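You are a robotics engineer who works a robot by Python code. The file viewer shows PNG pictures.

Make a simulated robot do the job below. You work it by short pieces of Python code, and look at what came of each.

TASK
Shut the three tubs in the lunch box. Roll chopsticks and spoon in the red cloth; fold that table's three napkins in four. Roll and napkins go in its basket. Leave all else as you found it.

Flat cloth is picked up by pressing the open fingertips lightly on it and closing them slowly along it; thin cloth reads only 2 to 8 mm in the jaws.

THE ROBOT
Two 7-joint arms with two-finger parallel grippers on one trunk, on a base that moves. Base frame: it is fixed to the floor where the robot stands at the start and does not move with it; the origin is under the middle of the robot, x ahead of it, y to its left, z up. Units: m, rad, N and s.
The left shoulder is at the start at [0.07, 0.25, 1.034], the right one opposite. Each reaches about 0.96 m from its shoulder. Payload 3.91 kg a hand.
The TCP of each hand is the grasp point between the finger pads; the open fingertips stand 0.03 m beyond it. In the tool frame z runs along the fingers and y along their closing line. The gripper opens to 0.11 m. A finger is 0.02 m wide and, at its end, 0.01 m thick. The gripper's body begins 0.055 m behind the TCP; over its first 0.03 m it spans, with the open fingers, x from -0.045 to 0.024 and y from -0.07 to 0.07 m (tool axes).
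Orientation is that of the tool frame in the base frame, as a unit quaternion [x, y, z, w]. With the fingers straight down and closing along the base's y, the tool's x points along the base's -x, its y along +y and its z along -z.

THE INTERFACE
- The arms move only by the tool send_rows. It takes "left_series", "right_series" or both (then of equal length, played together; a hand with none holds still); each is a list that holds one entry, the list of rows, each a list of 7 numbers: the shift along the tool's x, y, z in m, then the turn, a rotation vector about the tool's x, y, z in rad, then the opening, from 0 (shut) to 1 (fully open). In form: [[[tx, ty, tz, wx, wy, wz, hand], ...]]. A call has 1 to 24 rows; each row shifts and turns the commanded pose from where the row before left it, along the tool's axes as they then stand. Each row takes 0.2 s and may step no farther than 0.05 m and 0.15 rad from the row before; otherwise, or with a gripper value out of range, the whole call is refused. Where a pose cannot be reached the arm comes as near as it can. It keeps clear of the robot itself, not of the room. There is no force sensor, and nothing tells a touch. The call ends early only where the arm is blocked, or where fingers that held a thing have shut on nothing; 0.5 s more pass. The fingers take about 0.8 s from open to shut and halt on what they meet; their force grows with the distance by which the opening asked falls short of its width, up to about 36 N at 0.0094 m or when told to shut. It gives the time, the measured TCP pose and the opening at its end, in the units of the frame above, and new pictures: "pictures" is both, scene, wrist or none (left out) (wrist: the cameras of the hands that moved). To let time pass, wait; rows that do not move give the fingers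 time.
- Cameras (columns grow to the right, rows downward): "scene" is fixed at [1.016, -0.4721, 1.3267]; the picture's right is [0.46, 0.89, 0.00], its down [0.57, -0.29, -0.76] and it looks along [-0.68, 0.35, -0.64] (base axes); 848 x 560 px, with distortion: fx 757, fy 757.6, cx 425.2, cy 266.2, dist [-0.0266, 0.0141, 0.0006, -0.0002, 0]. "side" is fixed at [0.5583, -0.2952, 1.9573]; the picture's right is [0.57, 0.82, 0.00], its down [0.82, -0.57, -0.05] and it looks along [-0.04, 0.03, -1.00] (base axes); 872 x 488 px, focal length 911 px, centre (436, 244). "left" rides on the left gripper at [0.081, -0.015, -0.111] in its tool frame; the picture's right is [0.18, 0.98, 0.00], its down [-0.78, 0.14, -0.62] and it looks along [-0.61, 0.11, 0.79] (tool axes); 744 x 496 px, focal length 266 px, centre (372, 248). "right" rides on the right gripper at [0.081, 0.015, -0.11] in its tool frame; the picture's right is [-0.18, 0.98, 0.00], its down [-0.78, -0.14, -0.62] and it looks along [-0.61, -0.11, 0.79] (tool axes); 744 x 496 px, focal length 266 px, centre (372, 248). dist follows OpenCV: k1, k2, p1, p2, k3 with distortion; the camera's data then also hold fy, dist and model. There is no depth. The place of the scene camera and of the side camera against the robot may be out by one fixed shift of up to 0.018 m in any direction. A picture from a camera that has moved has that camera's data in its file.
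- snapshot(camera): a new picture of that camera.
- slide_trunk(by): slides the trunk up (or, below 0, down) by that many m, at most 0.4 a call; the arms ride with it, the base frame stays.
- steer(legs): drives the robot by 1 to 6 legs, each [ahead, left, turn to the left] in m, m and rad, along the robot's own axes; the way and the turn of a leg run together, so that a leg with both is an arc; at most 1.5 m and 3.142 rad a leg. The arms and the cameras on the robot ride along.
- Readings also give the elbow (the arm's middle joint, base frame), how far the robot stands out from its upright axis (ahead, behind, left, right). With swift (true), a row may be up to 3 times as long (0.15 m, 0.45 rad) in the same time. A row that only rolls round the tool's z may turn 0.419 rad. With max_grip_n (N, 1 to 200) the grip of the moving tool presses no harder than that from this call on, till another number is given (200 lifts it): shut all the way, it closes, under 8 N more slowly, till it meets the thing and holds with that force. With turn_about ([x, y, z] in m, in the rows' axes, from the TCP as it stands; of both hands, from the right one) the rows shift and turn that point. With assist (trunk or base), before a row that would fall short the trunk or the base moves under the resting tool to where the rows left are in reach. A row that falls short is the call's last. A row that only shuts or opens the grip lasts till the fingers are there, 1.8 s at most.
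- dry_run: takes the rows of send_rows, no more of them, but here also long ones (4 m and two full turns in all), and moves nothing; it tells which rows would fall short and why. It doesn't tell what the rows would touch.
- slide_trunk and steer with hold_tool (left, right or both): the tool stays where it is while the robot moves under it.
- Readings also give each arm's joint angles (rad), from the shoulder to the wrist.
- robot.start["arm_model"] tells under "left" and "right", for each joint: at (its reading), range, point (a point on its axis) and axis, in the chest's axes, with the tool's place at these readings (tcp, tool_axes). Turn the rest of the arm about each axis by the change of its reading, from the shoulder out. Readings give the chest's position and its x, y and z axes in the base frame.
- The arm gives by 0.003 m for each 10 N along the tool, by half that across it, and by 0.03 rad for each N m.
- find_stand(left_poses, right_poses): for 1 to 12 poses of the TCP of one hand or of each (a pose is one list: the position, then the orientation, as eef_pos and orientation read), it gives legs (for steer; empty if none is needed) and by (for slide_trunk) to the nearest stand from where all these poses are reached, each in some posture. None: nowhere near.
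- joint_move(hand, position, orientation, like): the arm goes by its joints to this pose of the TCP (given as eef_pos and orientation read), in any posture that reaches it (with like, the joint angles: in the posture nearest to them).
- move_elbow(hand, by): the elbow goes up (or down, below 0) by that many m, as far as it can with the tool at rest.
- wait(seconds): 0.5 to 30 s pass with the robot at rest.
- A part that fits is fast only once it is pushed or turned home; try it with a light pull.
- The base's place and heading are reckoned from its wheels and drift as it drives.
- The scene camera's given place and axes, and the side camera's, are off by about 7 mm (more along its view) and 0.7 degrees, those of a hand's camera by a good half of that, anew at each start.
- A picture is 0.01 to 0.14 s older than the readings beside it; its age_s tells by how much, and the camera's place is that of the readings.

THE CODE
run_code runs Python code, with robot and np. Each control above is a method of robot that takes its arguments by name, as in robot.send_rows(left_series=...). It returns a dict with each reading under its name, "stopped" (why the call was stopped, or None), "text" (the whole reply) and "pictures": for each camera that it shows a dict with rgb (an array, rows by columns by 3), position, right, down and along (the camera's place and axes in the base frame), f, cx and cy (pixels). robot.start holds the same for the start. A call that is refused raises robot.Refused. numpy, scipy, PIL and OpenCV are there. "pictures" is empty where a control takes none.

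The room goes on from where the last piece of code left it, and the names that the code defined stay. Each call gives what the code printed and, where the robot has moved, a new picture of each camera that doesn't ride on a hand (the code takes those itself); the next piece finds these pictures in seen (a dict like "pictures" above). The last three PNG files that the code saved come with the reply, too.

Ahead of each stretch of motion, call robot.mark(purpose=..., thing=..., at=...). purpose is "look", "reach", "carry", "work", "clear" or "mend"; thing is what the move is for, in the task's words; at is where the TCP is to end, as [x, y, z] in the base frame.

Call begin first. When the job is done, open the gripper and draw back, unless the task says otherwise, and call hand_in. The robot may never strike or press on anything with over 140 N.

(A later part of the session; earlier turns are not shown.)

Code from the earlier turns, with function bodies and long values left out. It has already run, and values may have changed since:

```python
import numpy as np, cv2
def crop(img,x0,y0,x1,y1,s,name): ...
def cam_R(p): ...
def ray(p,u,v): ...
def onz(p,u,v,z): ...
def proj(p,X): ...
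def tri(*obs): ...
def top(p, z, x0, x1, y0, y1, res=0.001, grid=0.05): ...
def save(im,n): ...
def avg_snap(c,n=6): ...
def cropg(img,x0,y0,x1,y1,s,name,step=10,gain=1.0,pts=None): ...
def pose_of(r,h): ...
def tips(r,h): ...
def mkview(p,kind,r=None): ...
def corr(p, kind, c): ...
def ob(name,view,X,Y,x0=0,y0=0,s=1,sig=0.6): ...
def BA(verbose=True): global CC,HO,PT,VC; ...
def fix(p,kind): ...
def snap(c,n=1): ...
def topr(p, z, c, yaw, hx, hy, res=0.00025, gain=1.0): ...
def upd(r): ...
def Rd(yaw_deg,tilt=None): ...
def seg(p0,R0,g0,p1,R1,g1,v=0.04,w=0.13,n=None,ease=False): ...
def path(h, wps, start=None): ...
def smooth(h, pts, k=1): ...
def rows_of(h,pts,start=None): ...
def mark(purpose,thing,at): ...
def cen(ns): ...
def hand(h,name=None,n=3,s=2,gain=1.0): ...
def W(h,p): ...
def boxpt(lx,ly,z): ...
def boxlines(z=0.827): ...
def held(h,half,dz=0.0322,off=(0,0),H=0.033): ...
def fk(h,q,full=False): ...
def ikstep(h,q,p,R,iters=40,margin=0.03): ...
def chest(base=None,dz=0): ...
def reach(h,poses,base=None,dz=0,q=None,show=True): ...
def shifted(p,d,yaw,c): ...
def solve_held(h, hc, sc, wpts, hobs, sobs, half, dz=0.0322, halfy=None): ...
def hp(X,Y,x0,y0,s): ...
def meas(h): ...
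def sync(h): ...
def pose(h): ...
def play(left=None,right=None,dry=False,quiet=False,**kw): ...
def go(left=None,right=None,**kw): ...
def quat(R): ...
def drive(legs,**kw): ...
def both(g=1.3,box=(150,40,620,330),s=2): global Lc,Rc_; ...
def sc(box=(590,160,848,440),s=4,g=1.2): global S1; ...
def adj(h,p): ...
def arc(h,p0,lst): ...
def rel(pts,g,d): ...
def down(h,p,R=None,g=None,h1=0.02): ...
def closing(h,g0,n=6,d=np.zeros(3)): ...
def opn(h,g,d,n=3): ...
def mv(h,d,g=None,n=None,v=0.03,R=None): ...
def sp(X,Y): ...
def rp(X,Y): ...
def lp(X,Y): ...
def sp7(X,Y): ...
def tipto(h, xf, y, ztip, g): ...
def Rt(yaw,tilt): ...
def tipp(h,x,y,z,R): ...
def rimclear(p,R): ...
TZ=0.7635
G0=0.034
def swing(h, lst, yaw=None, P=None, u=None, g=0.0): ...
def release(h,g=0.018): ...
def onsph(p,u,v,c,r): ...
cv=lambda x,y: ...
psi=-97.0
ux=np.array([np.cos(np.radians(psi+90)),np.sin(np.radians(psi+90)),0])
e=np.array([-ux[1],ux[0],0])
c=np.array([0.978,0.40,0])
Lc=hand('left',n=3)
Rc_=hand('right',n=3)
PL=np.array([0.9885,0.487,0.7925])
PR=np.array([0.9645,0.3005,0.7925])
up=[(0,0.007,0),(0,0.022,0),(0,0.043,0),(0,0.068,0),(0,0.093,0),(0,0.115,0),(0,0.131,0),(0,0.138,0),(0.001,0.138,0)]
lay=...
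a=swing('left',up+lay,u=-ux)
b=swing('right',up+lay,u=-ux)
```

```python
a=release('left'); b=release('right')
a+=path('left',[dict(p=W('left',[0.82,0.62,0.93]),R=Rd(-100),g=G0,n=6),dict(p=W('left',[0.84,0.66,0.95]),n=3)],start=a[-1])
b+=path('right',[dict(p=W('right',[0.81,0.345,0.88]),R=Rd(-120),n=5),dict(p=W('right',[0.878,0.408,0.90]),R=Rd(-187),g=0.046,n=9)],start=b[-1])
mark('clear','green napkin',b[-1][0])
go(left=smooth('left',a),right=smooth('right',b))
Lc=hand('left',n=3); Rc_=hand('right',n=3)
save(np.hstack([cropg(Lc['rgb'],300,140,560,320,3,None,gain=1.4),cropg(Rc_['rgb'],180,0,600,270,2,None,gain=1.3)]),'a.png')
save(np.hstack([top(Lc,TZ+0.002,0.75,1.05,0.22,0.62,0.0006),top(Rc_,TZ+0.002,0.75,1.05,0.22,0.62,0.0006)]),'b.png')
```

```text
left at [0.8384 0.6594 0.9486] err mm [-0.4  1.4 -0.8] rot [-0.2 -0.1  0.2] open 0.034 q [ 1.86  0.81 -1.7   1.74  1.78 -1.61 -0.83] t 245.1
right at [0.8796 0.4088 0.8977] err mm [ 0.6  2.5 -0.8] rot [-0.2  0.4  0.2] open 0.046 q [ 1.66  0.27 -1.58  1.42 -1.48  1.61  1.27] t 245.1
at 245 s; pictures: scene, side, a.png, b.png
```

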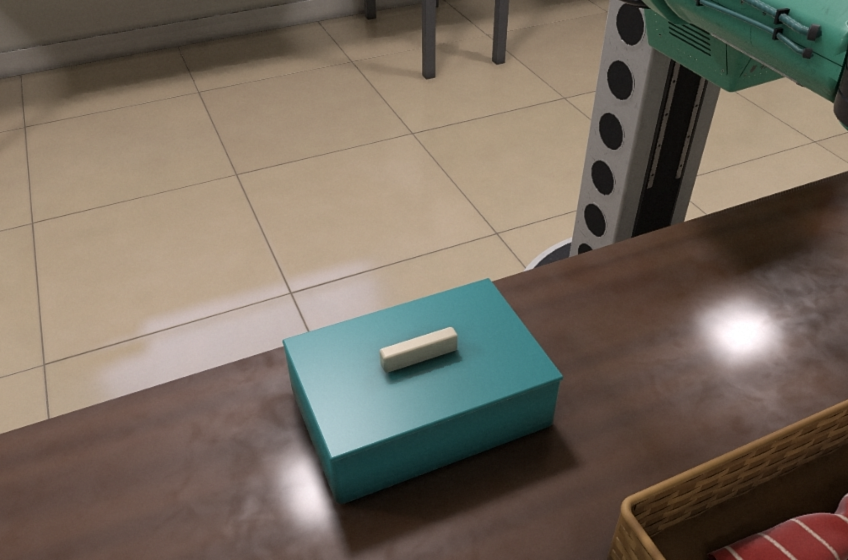

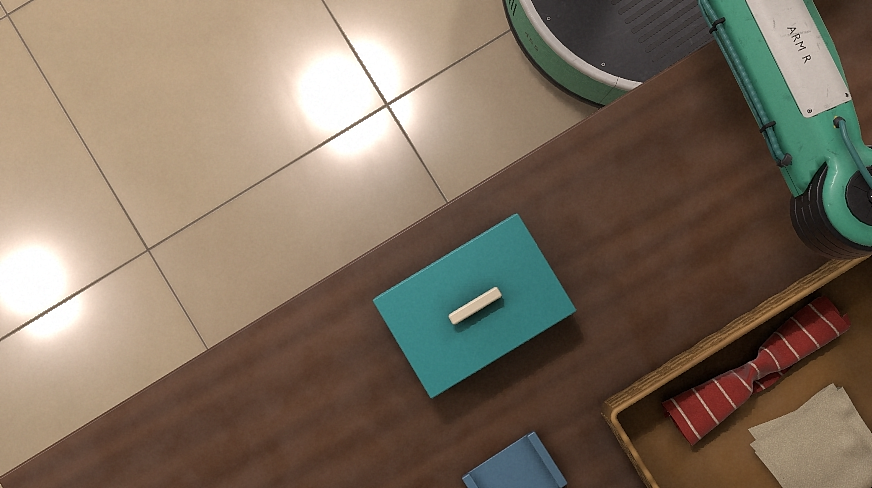

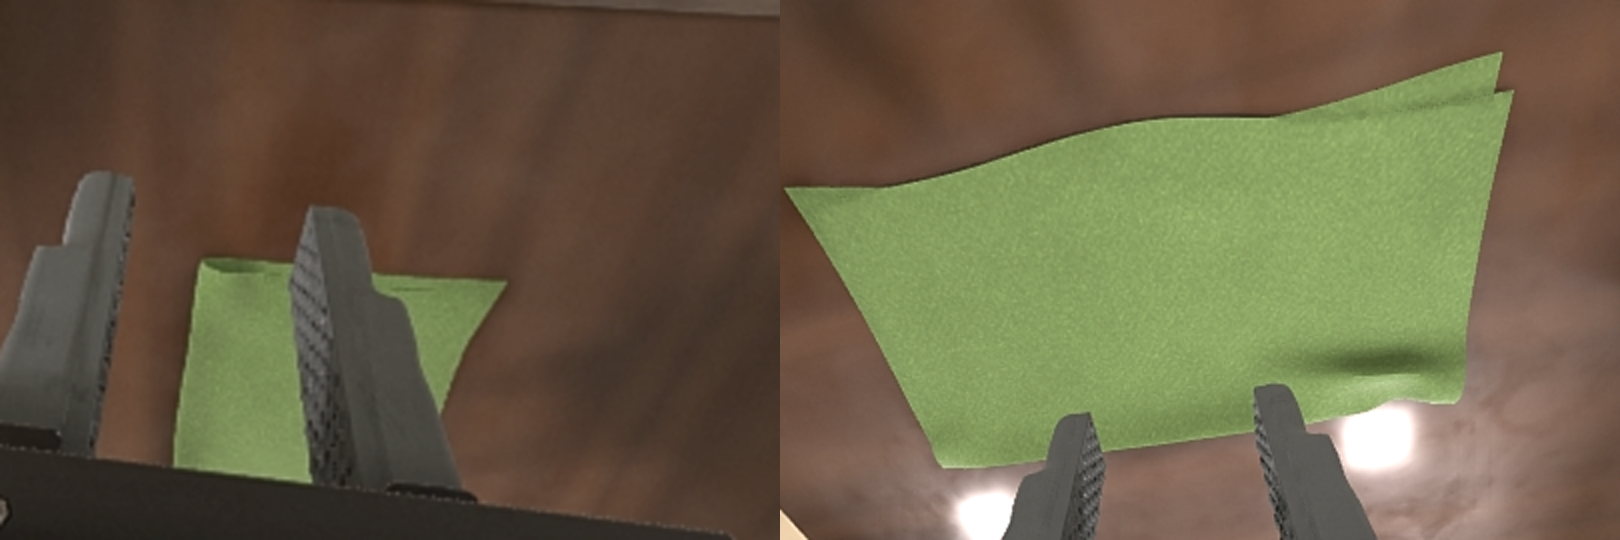

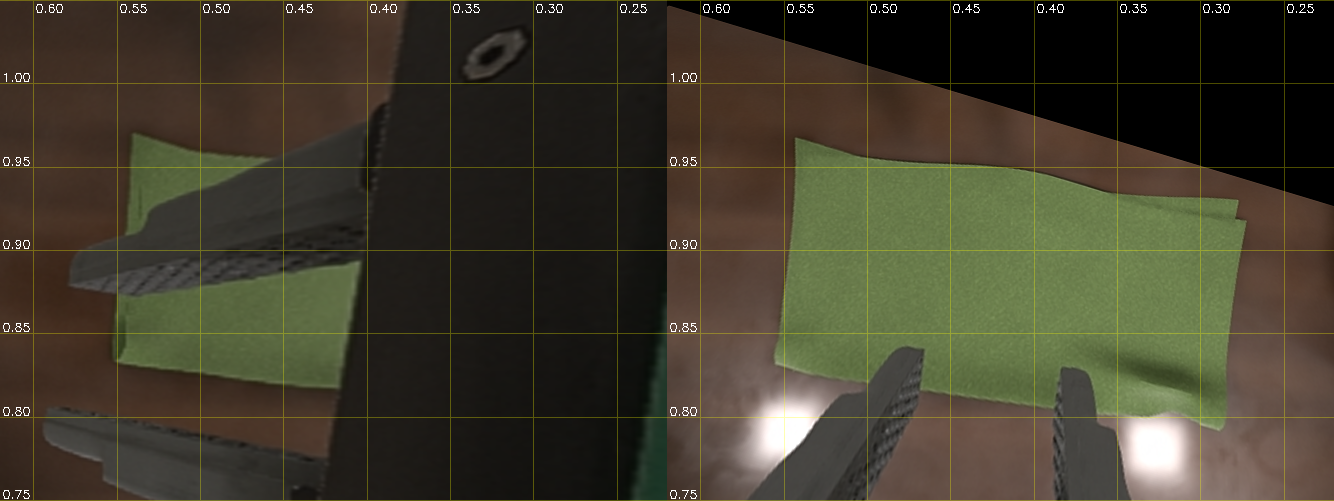

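```python
PR=np.array([0.872,0.4145,0.7908])
mark('reach','green napkin',PR)
go(right=down('right',W('right',PR),R=Rd(-187.3)))
mark('work','green napkin',PR)
play(right=closing('right',0.046,9,-ux*0.005))
Rc_=hand('right',n=3)
cropg(Rc_['rgb'],60,0,744,330,1.6,'a.png',gain=1.3)
save(top(Rc_,TZ+0.002,0.75,1.05,0.22,0.62,0.0006),'b.png')
```

```text
right at [0.8737 0.4155 0.7943] err mm [0.7 2.7 5. ] rot [ 0.1 -0.1 -0. ] open 0.046 q [ 1.53  0.26 -1.65  1.43 -1.6   1.47  1.3 ] t 246.5
right at [0.8703 0.4162 0.7942] err mm [2.3 2.8 4.9] rot [ 0.1 -0.5 -0.2] open 0.0104 q [ 1.53  0.26 -1.65  1.44 -1.61  1.47  1.32] t 250.5
at 251 s; pictures: scene, side, a.png, b.png
```

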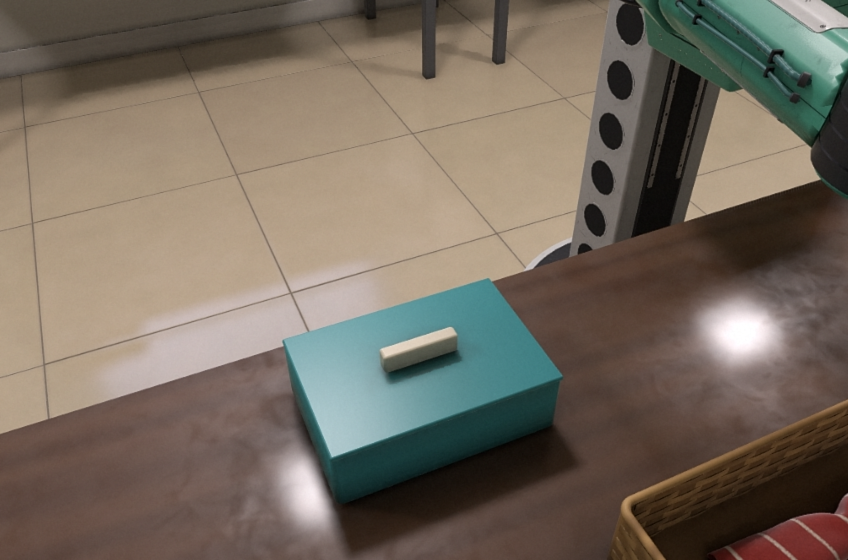

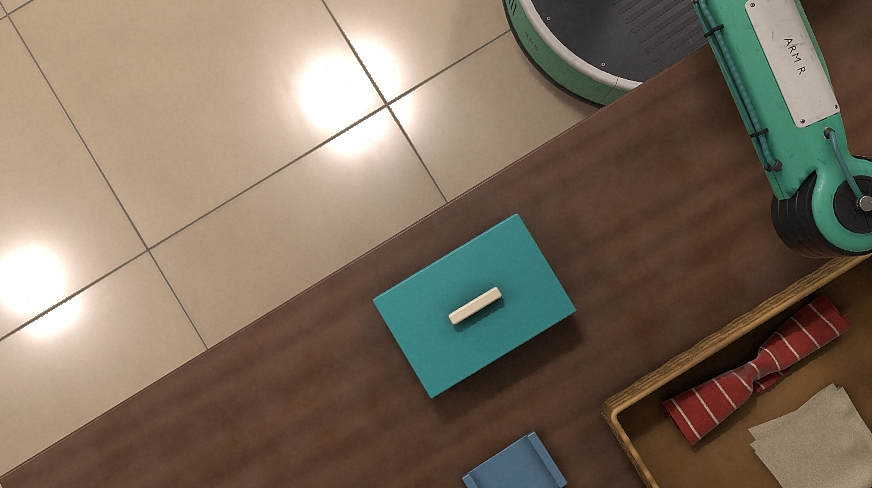

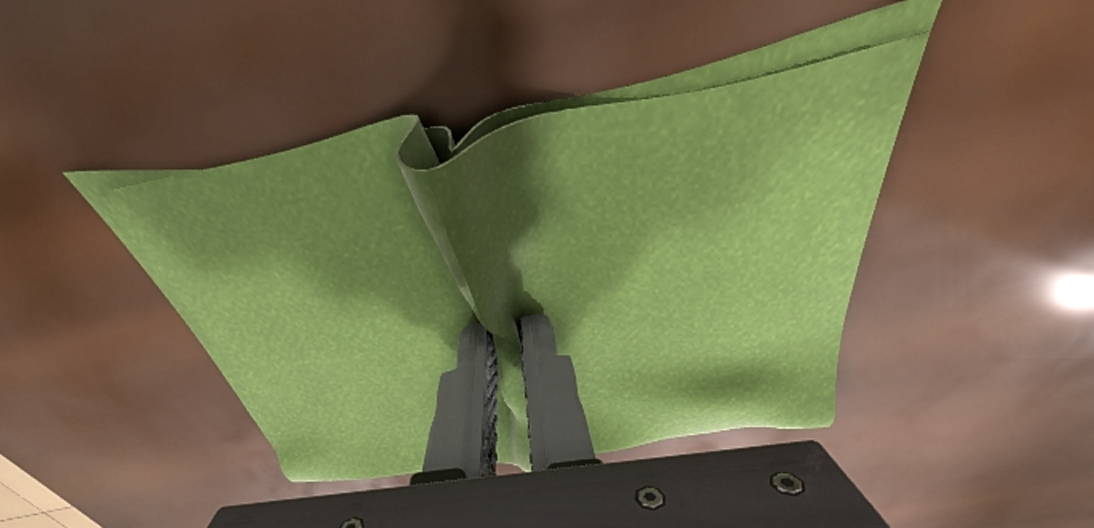

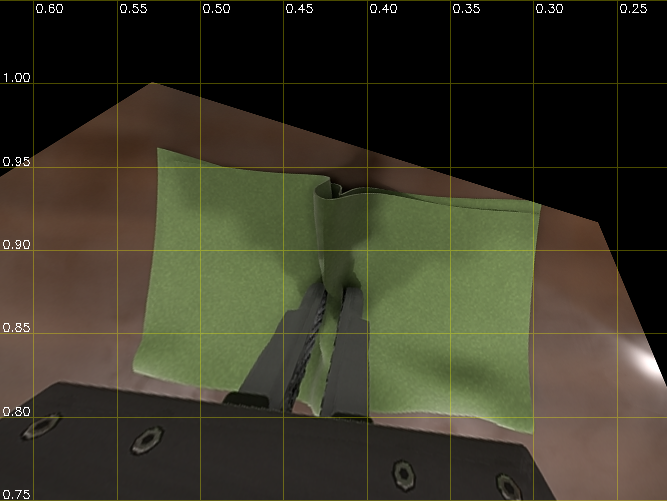

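```python
p,R=pose('right')
go(right=[(p+[0,0,z],R,0.0) for z in(0.006,0.014,0.028,0.048,0.07)])
Lc=hand('left',n=3); Rc_=hand('right',n=2)
save(np.hstack([cropg(Lc['rgb'],300,140,560,360,3,None,gain=1.4),cropg(Rc_['rgb'],150,0,590,330,2,None,gain=1.2)]),'a.png')
```

```text
right at [0.8688 0.4156 0.8585] err mm [ 0.8  2.2 -0.8] rot [ 0.   0.  -0.2] open 0.0104 q [ 1.61  0.27 -1.6   1.46 -1.53  1.56  1.32] t 252.0
at 252 s; pictures: scene, side, a.png
```

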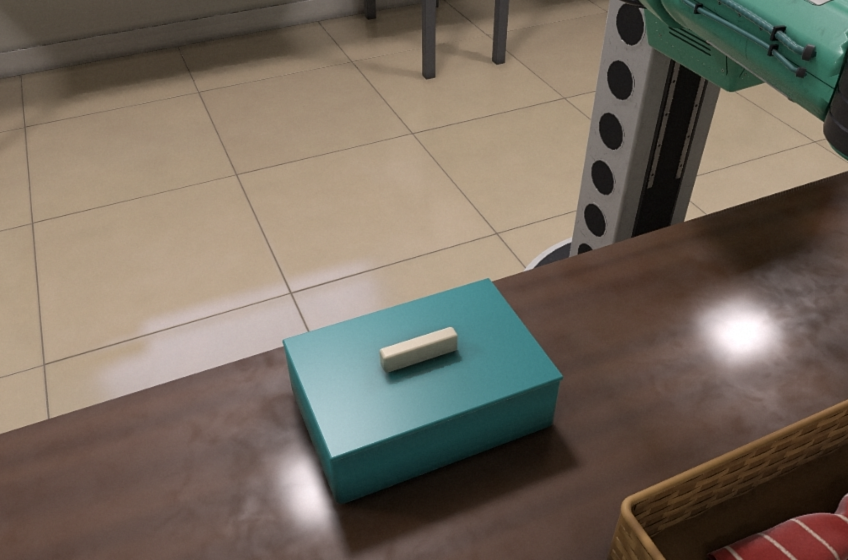

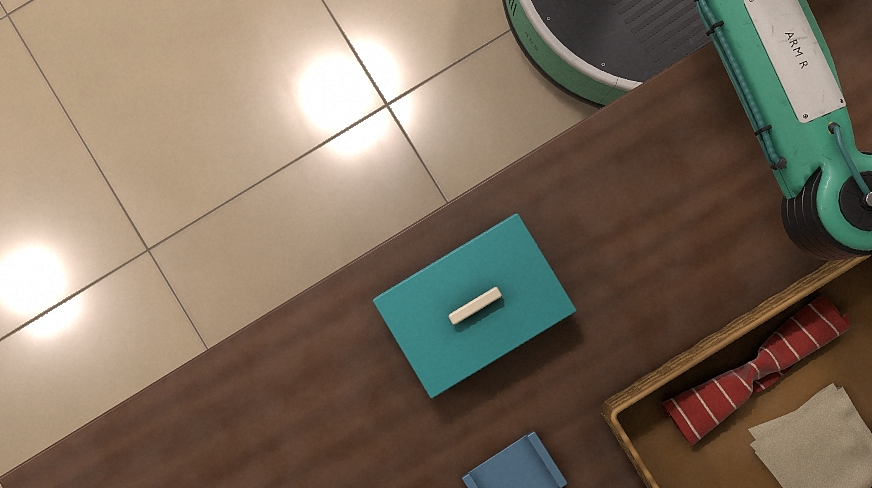

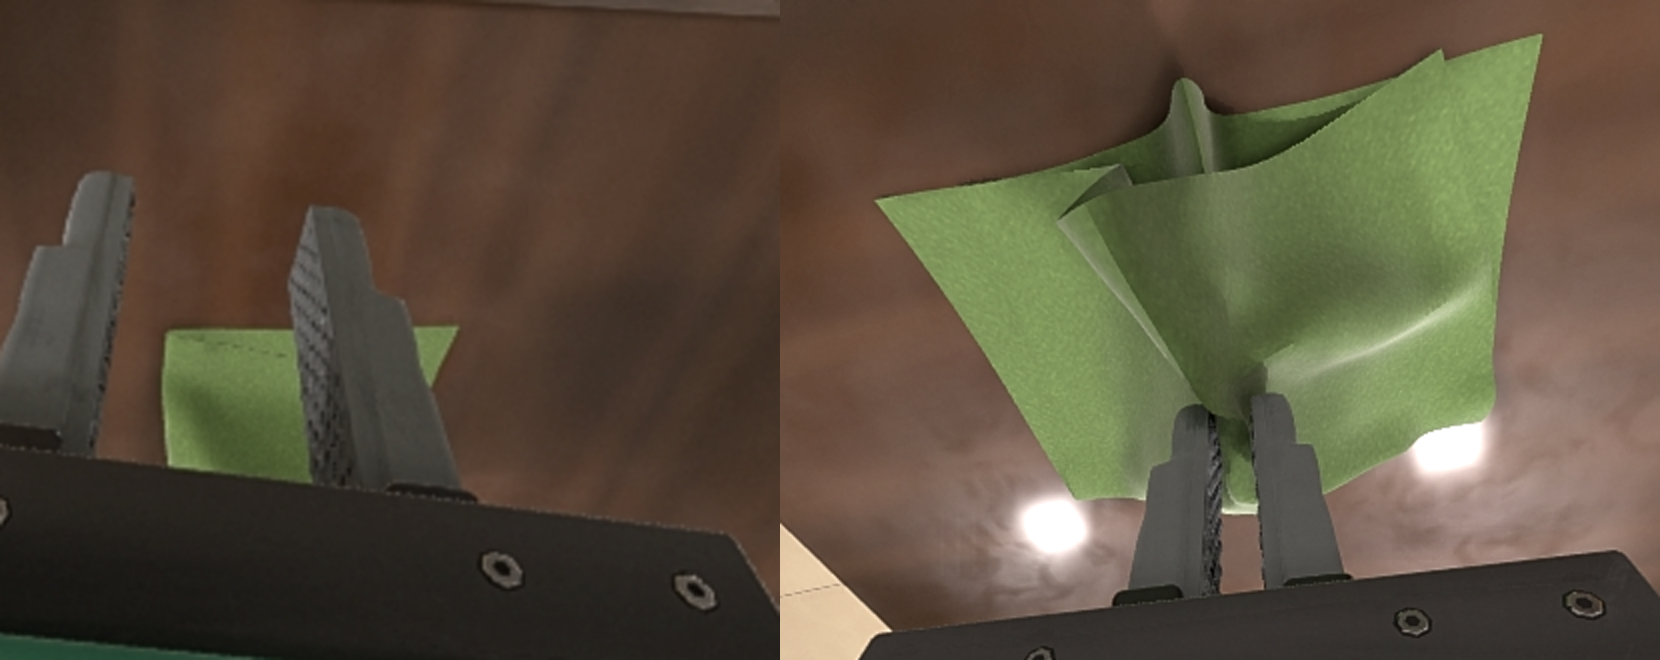

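```python
cv=lambda x,y:(150+(x-780)/2,y/2)
tip=meas('right')[0]+HO['right']+np.array([0,0,-0.03]); print(tip)
for nm,q in dict(ridge=(1185,80),Lc=(877,200),Rc=(1541,35),Rtop=(1443,50),toplobe=(1060,218)).items():
    print(nm,[onz(Rc_,*cv(*q),z).round(3) for z in(0.765,0.78,0.80)])
cropg(Rc_['rgb'],260,10,520,280,4,'a.png',gain=1.3)
save(top(Rc_,TZ+0.002,0.75,1.05,0.22,0.62,0.0006),'b.png')
```

```text
[0.8678 0.4173 0.83  ]
ridge [array([0.949, 0.409, 0.765]), array([0.949, 0.408, 0.78 ]), array([0.948, 0.407, 0.8  ])]
Lc [array([0.95 , 0.518, 0.765]), array([0.95 , 0.509, 0.78 ]), array([0.949, 0.497, 0.8  ])]
Rc [array([0.928, 0.308, 0.765]), array([0.929, 0.315, 0.78 ]), array([0.931, 0.324, 0.8  ])]
Rtop [array([0.933, 0.335, 0.765]), array([0.934, 0.34 , 0.78 ]), array([0.935, 0.346, 0.8  ])]
toplobe [array([0.927, 0.462, 0.765]), array([0.928, 0.457, 0.78 ]), array([0.93 , 0.451, 0.8  ])]
at 252 s; pictures: a.png, b.png
```

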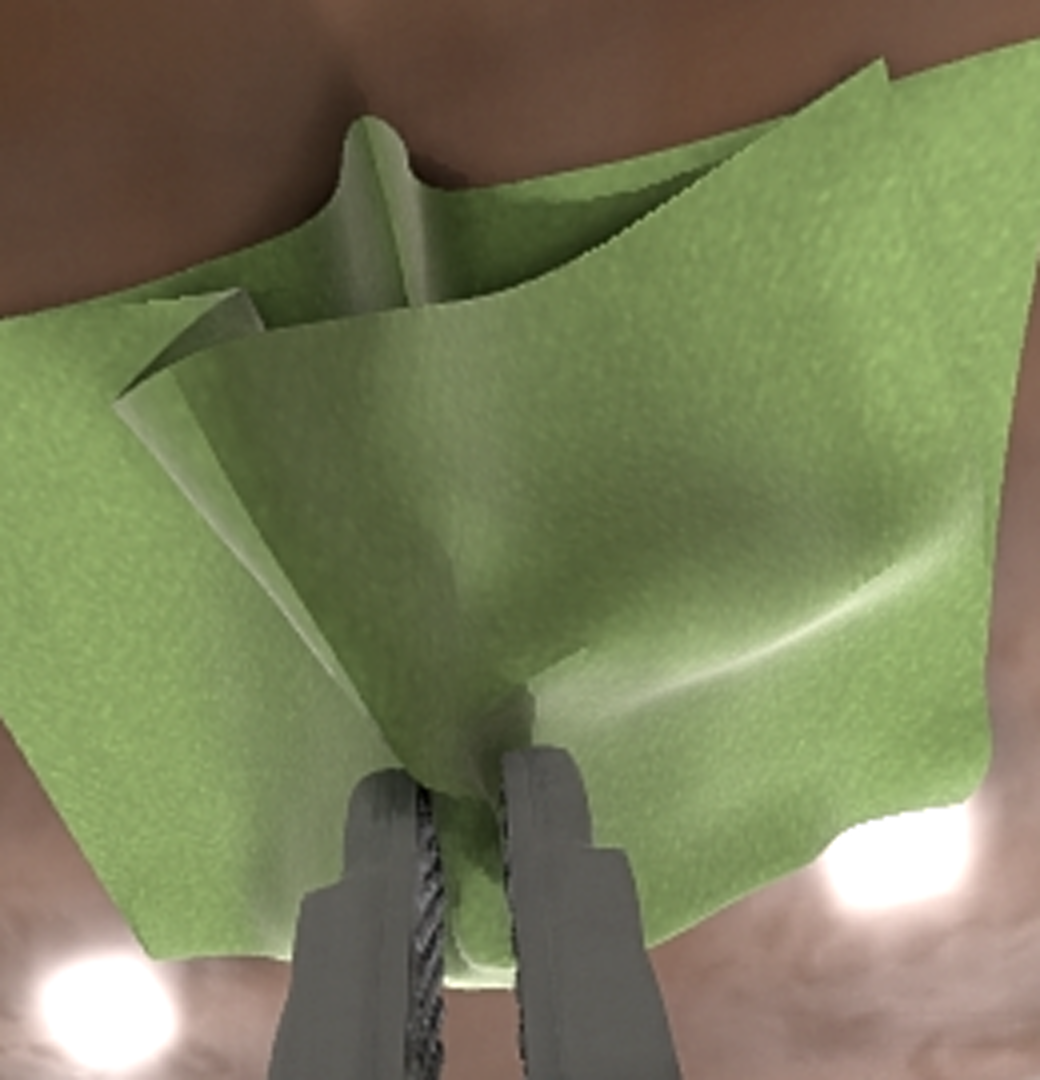

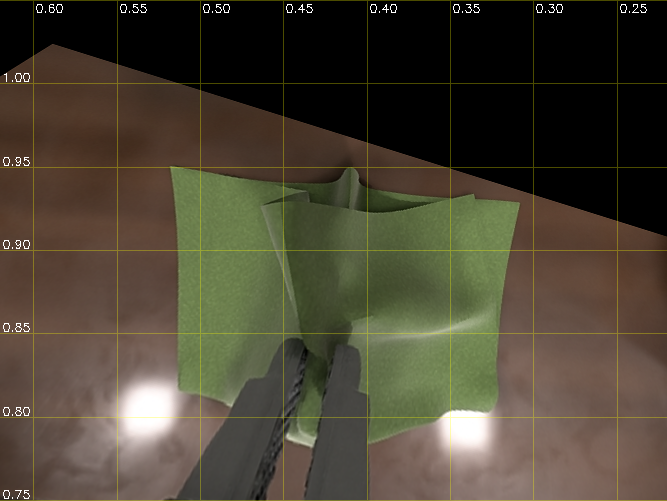

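```python
p,R=pose('right'); pz=np.array([p[0],p[1],0.7903])
mark('mend','green napkin',pz)
pts=[(pz+[0,0,z],R,0.0) for z in(0.05,0.03,0.014,0.006,0.002)]+[(pz+ux*0.0008*(i+1),R,0.012+0.007*(i+1)) for i in range(6)]
go(right=pts)
Rc_=hand('right',n=3)
cropg(Rc_['rgb'],0,0,744,330,1.6,'a.png',gain=1.3)
save(top(Rc_,TZ+0.002,0.75,1.05,0.22,0.62,0.0006),'b.png')
```

```text
right at [0.8721 0.4157 0.7946] err mm [-0.7  2.8  4.3] rot [ 0.3 -0.   0.1] open 0.0532 q [ 1.52  0.26 -1.64  1.43 -1.61  1.47  1.31] t 254.5
at 255 s; pictures: scene, side, a.png, b.png
```

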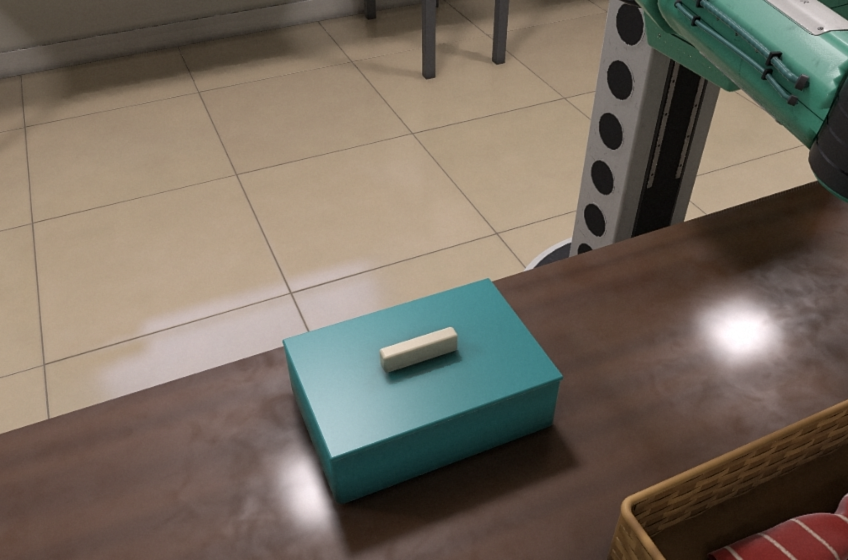

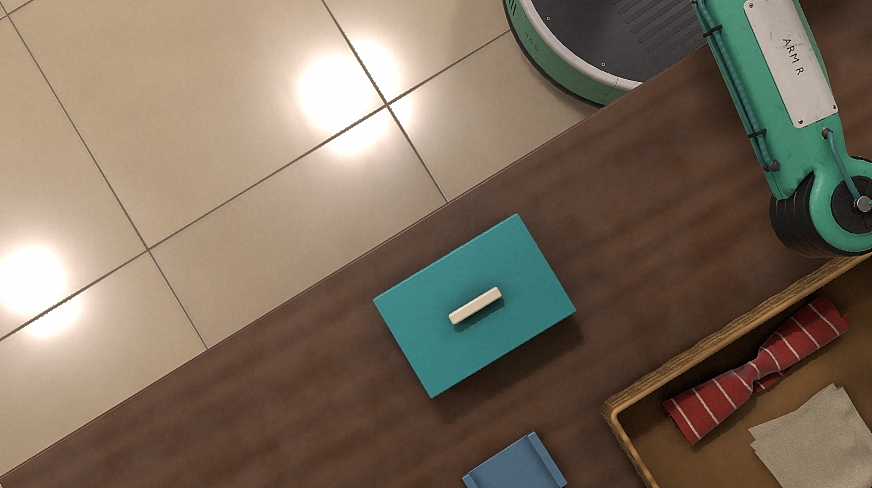

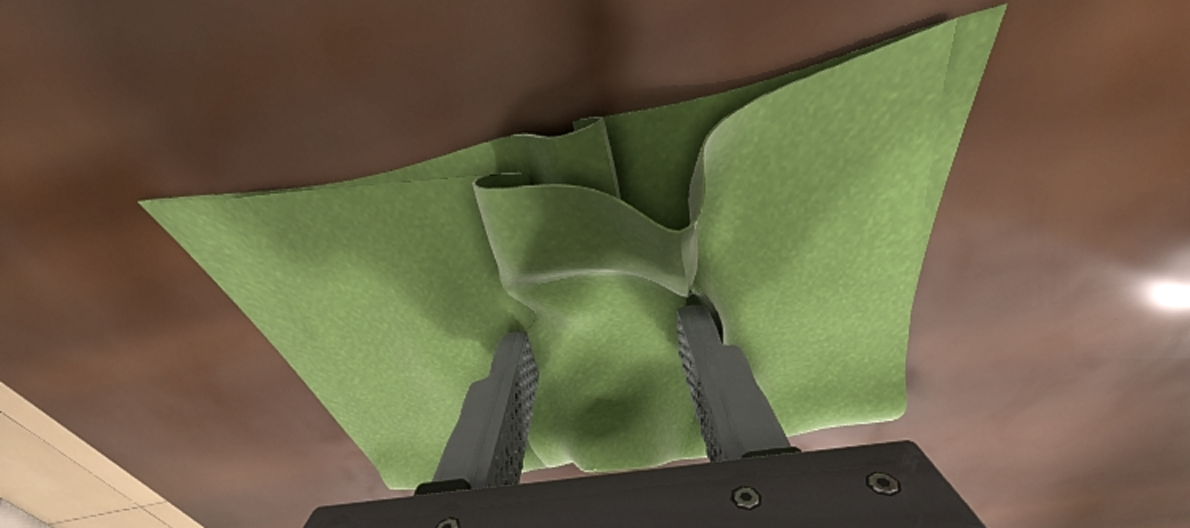

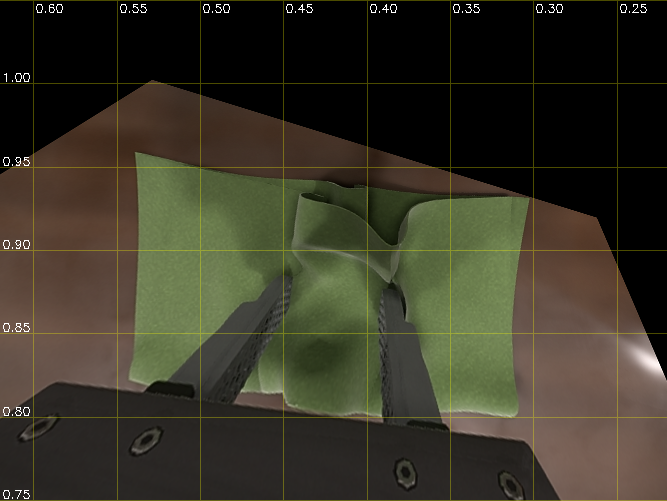

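```python
p,R=pose('right')
QL=np.array([0.892,0.520,0.7925]); QR=np.array([0.880,0.340,0.792])
mark('mend','green napkin',QR)
b=[(p+[0,0,0.008],R,0.053),(p+[0,0,0.025],R,0.053)]
b+=path('right',[dict(p=W('right',QR+[0,0.04,0.04]),g=0.03,n=2),dict(p=W('right',QR+[0,0.003,0.03]),g=0.012,n=2),dict(p=W('right',QR+[0,0,0.008]),n=2),dict(p=W('right',QR),n=2)],start=b[-1])
a=path('left',[dict(p=W('left',QL+[0,0.005,0.035]),R=Rd(-97),g=0.06,n=6),dict(p=W('left',QL+[0,0,0.008]),n=2),dict(p=W('left',QL),n=2)])
go(left=a,right=b)
go(left=mv('left',e*0.028,n=5),right=mv('right',-e*0.02,n=5))
both(box=(0,0,744,330),s=1.1)
save(np.hstack([top(Lc,TZ+0.002,0.75,1.05,0.22,0.62,0.0006),top(Rc_,TZ+0.002,0.75,1.05,0.22,0.62,0.0006)]),'b.png')
```

```text
left at [0.8906 0.5178 0.7965] err mm [-0.2 -0.2  4.6] rot [-0.3 -0.2 -0.2] open 0.06 q [ 1.62  0.45 -1.78  1.5   1.62 -1.38 -0.66] t 256.7
right at [0.8815 0.3395 0.7944] err mm [0.5 1.2 3.9] rot [-0.1 -0.3 -0. ] open 0.0116 q [ 1.52  0.42 -1.64  1.51 -1.62  1.48  1.23] t 256.7
left at [0.8942 0.5445 0.7967] err mm [ 0.  -1.3  4.8] rot [-0.5 -0.3 -0.3] open 0.06 q [ 1.61  0.5  -1.77  1.5   1.62 -1.38 -0.71] t 258.1
right at [0.879  0.3213 0.7945] err mm [0.5 2.8 4. ] rot [ 0.1 -0.4  0.2] open 0.0112 q [ 1.52  0.46 -1.64  1.54 -1.62  1.47  1.21] t 258.1
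at 258 s; pictures: scene, side, a.png, b.png
```

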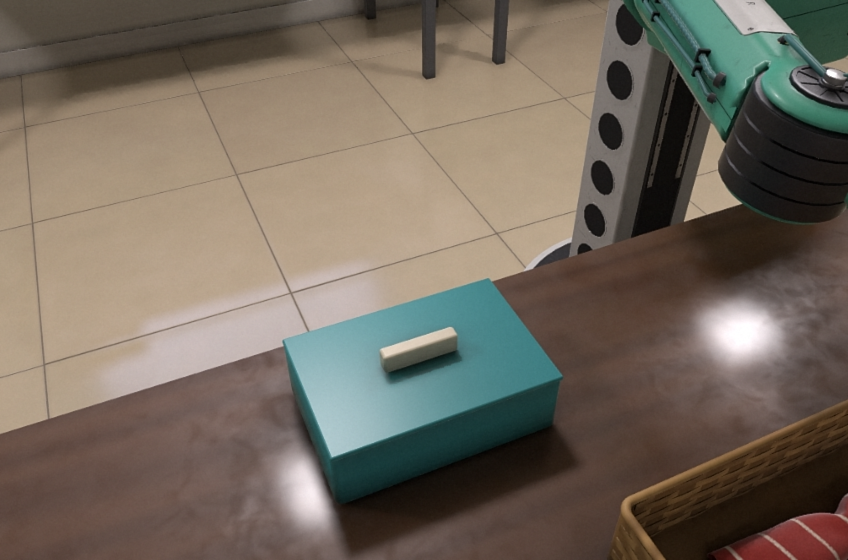

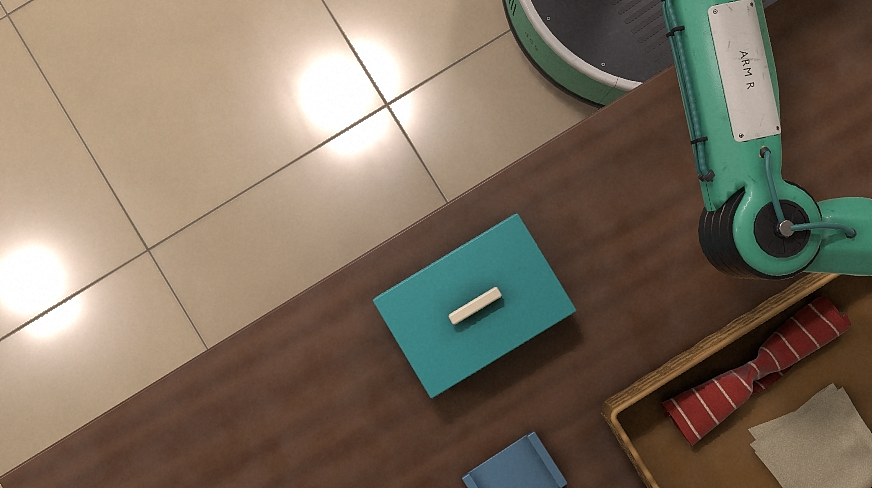

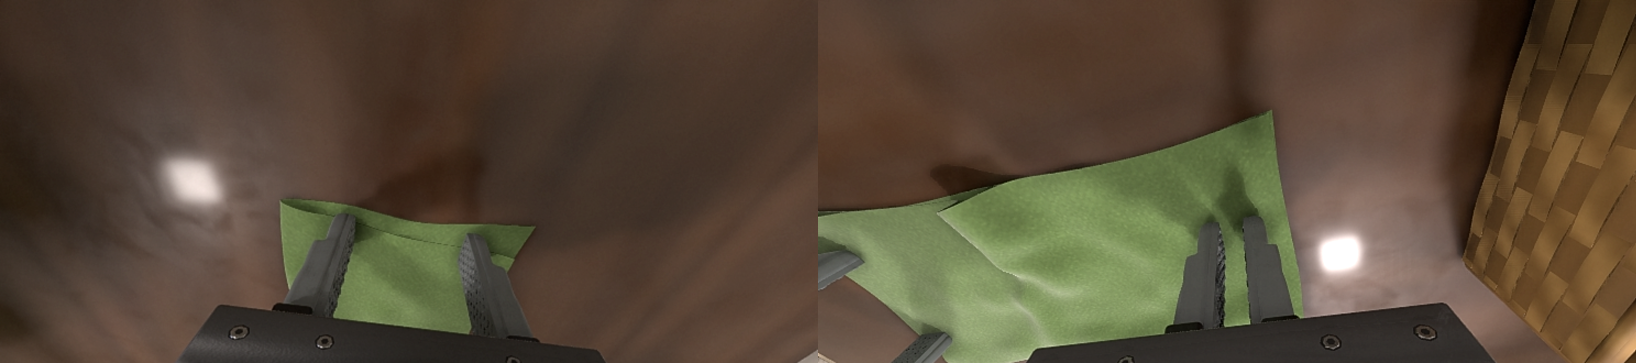

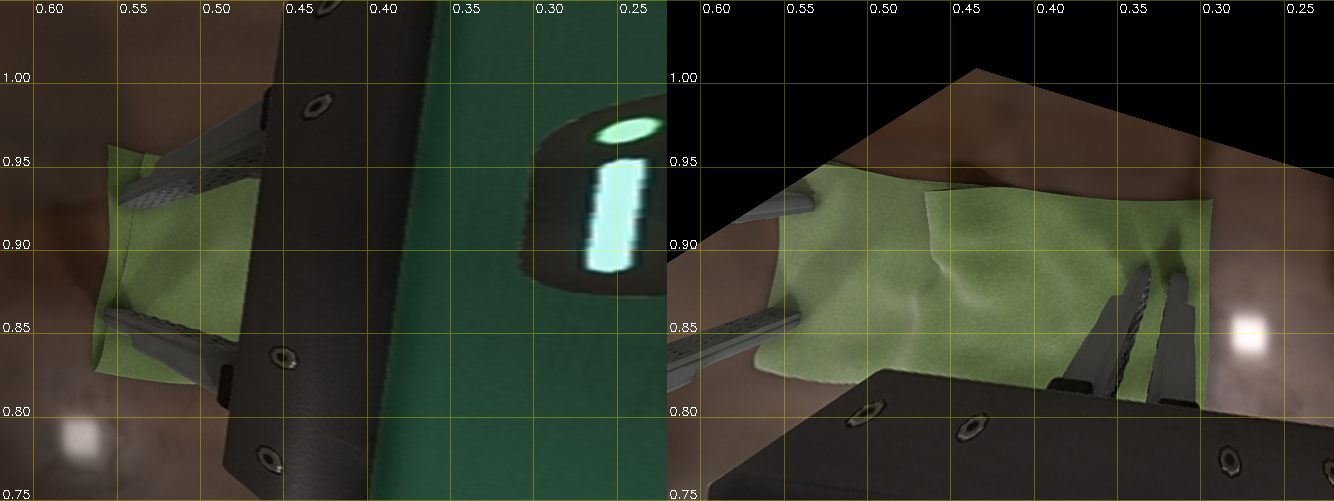

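```python
p,R=pose('left'); q=p-e*0.034+ux*0.006; q[2]=0.7950
pts=[(p+[0,0,0.008],R,0.06),(p-e*0.008+[0,0,0.016],R,0.06),(q+e*0.006+[0,0,0.011],R,0.06),(q+[0,0,0.005],R,0.06),(q,R,0.06)]+[(q+e*0.005*i,R,0.06) for i in range(1,5)]
go(left=pts)
both(box=(0,0,744,330),s=1.1)
save(np.hstack([top(Lc,TZ+0.002,0.75,1.05,0.22,0.62,0.0006),top(Rc_,TZ+0.002,0.75,1.05,0.22,0.62,0.0006)]),'b.png')
```

```text
left at [0.8984 0.5301 0.7972] err mm [-0.  -1.   2.2] rot [-0.3 -0.3 -0.3] open 0.06 q [ 1.61  0.46 -1.77  1.48  1.62 -1.39 -0.7 ] t 260.2
at 260 s; pictures: scene, side, a.png, b.png
```

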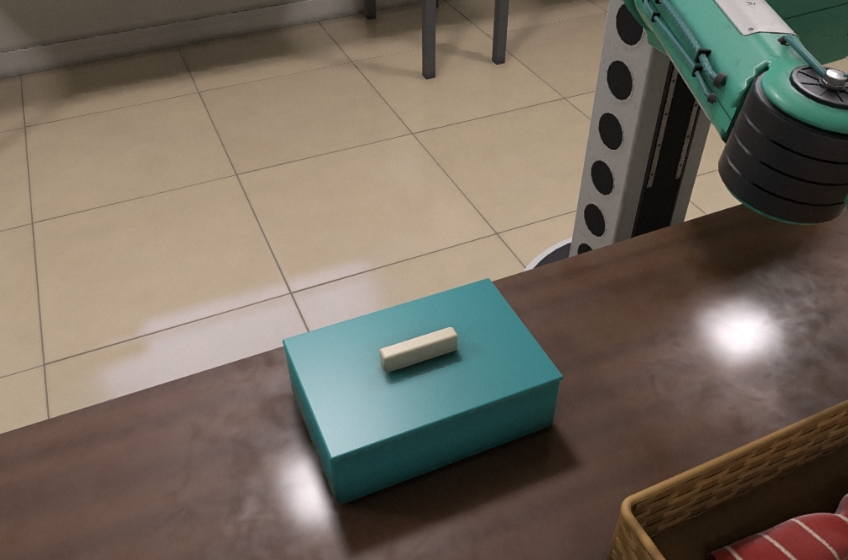

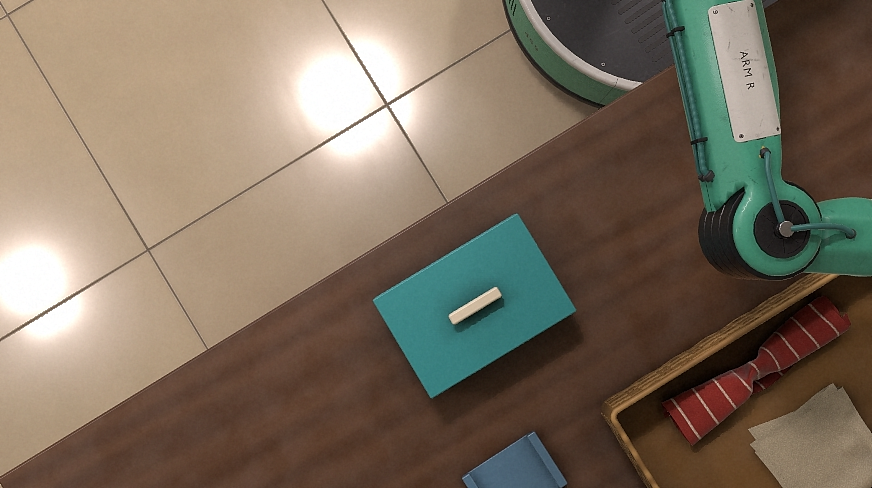

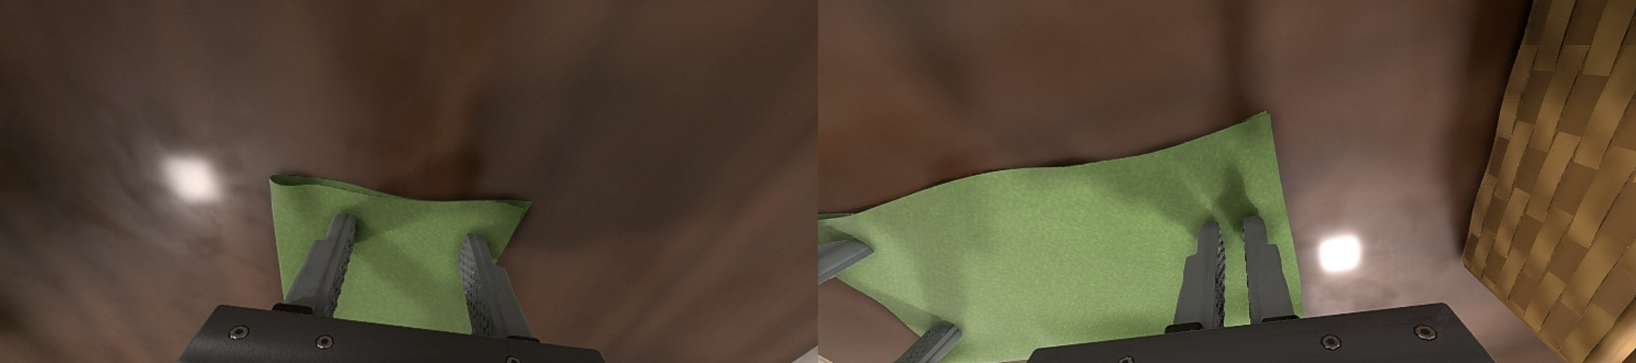

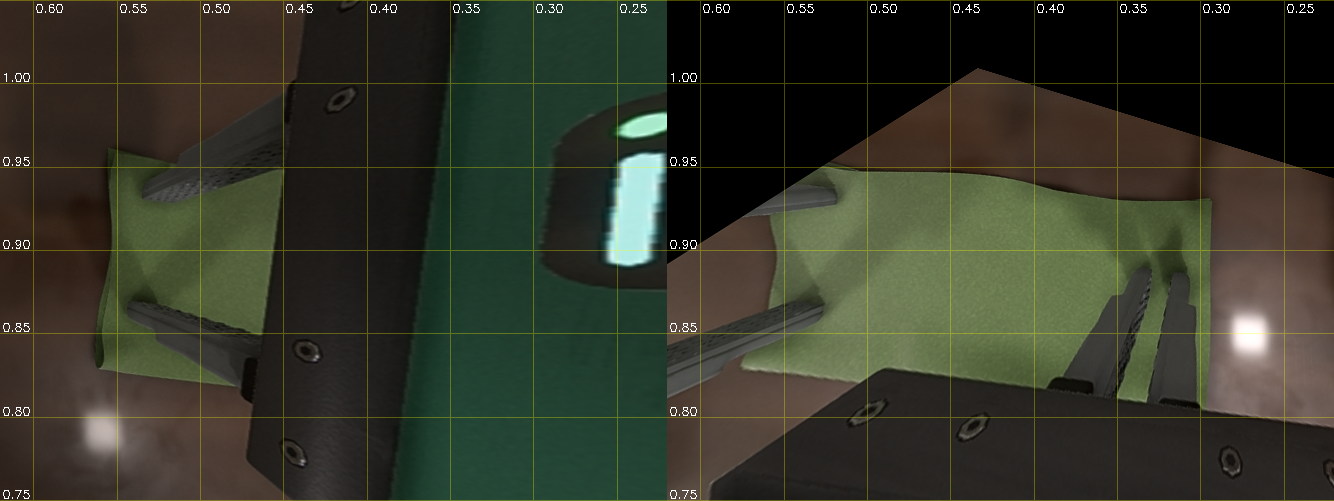

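```python
PR=np.array([0.877,0.4255,0.7913]); G2=0.068
p,R=pose('left')
a=[(p+[0,0,0.008],R,0.06),(p+[0,0.004,0.03],R,0.06)]; a+=path('left',[dict(p=W('left',[0.86,0.66,0.94]),R=Rd(-100),g=G0,n=7)],start=a[-1])
p,R=pose('right')
b=[(p+[0,0,0.008],R,0.012),(p+[0,0.002,0.022],R,0.016)]
b+=path('right',[dict(p=W('right',PR+[0,-0.05,0.035]),g=0.045,n=2),dict(p=W('right',PR+[0,-0.004,0.03]),R=Rd(-185.5),g=G2,n=3),dict(p=W('right',PR+[0,0,0.008]),n=2),dict(p=W('right',PR),n=2)],start=b[-1])
mark('reach','green napkin',PR)
go(left=a,right=b)
Rc_=hand('right',n=2); A=top(Rc_,TZ+0.002,0.78,1.0,0.25,0.60,0.0006)
mark('work','green napkin',PR)
p,R=pose('right')
play(right=[(p+np.array([-0.0006*(i+1),0,0]),R,G2-0.005*(i+1)) for i in range(8)])
Rc_=hand('right',n=2)
cropg(Rc_['rgb'],0,0,744,330,1.6,'a.png',gain=1.3)
save(np.hstack([A,top(Rc_,TZ+0.002,0.78,1.0,0.25,0.60,0.0006)]),'b.png')
```

```text
left at [0.8579 0.6598 0.9384] err mm [-0.9  1.8 -1. ] rot [-0.1  0.2  0.2] open 0.034 q [ 1.83  0.78 -1.7   1.67  1.76 -1.6  -0.87] t 263.1
right at [0.8783 0.426  0.7946] err mm [0.3 2.2 4.8] rot [ 0.2 -0.1 -0.1] open 0.0684 q [ 1.52  0.23 -1.63  1.39 -1.61  1.48  1.27] t 263.1
right at [0.8745 0.426  0.7944] err mm [1.3 2.2 4.6] rot [-0.  -0.2  0.1] open 0.026 q [ 1.52  0.24 -1.63  1.41 -1.62  1.49  1.28] t 265.4
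at 266 s; pictures: scene, side, a.png, b.png
```

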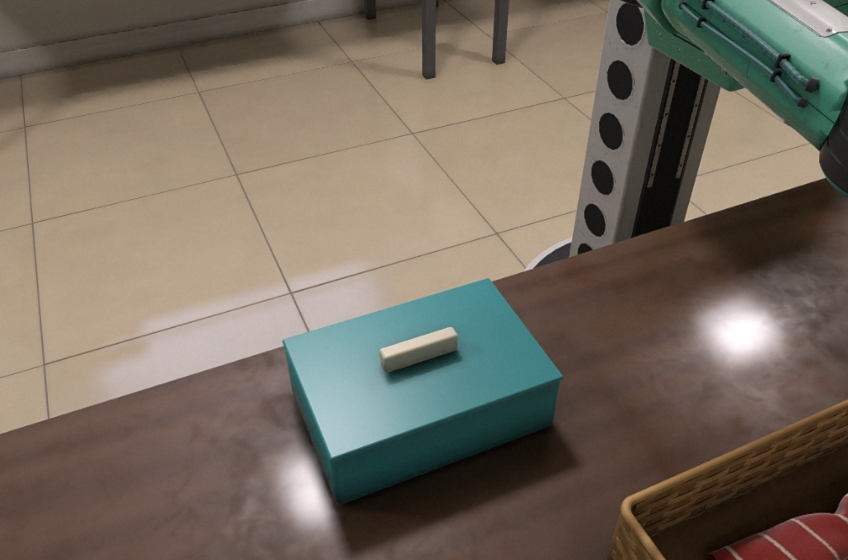

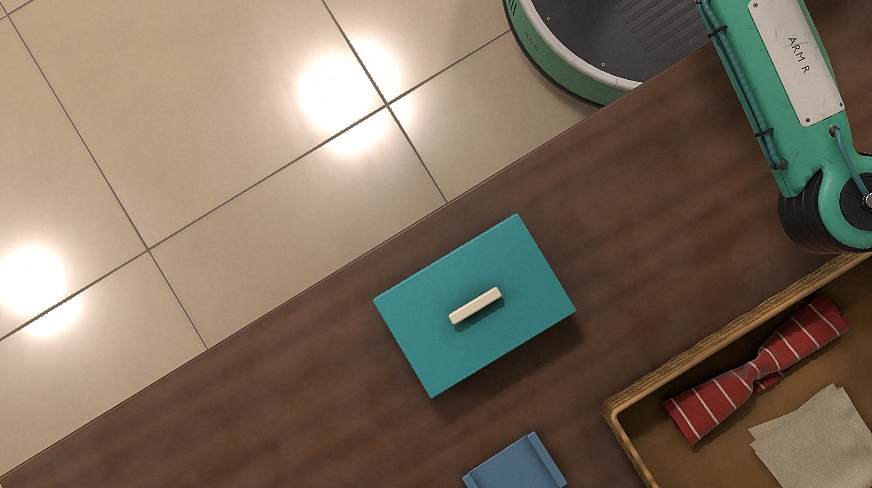

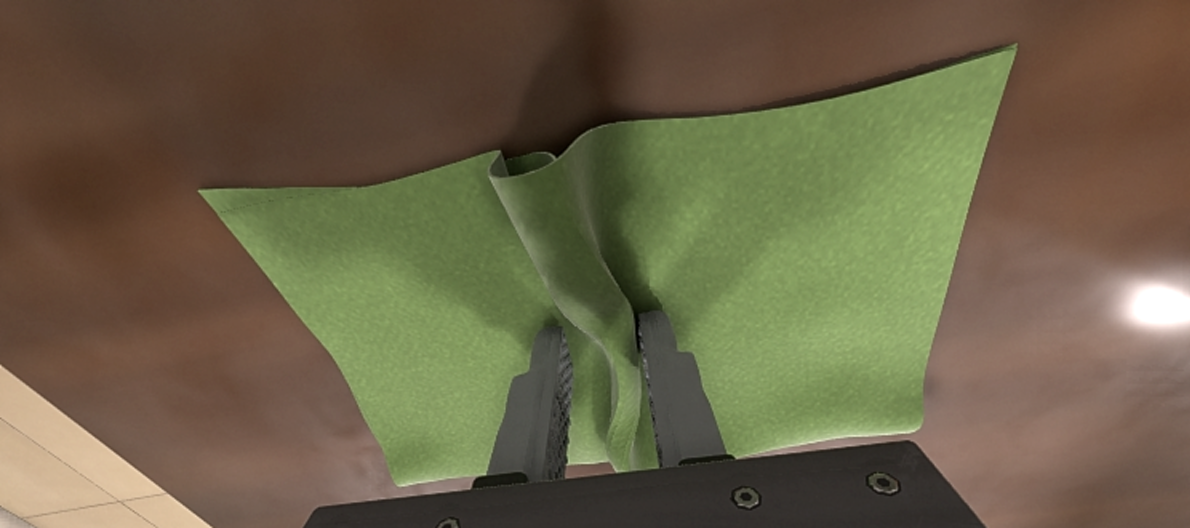

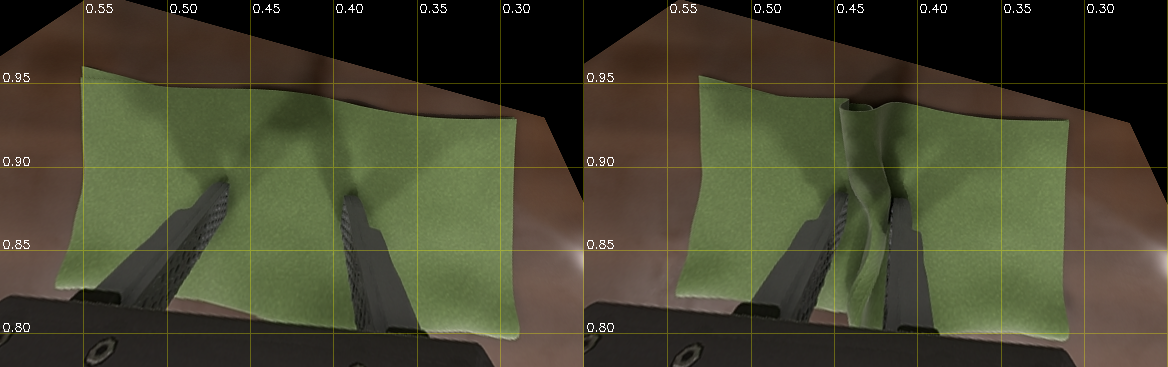

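```python
p,R=pose('right')
play(right=[(p+np.array([-0.0006*(i+1),0,0.0002*(i+1)]),R,max(0,0.028-0.0047*(i+1))) for i in range(6)],max_grip_n=30)
Rc_=hand('right',n=2)
cropg(Rc_['rgb'],100,0,680,330,2,'a.png',gain=1.3)
save(top(Rc_,TZ+0.002,0.78,1.0,0.25,0.60,0.0006),'b.png')
```

```text
right at [0.8712 0.4257 0.7945] err mm [1.6 1.9 3.5] rot [ 0.1 -0.2 -0.1] open 0.0024 q [ 1.52  0.24 -1.63  1.42 -1.62  1.48  1.29] t 267.7
at 268 s; pictures: scene, side, a.png, b.png
```

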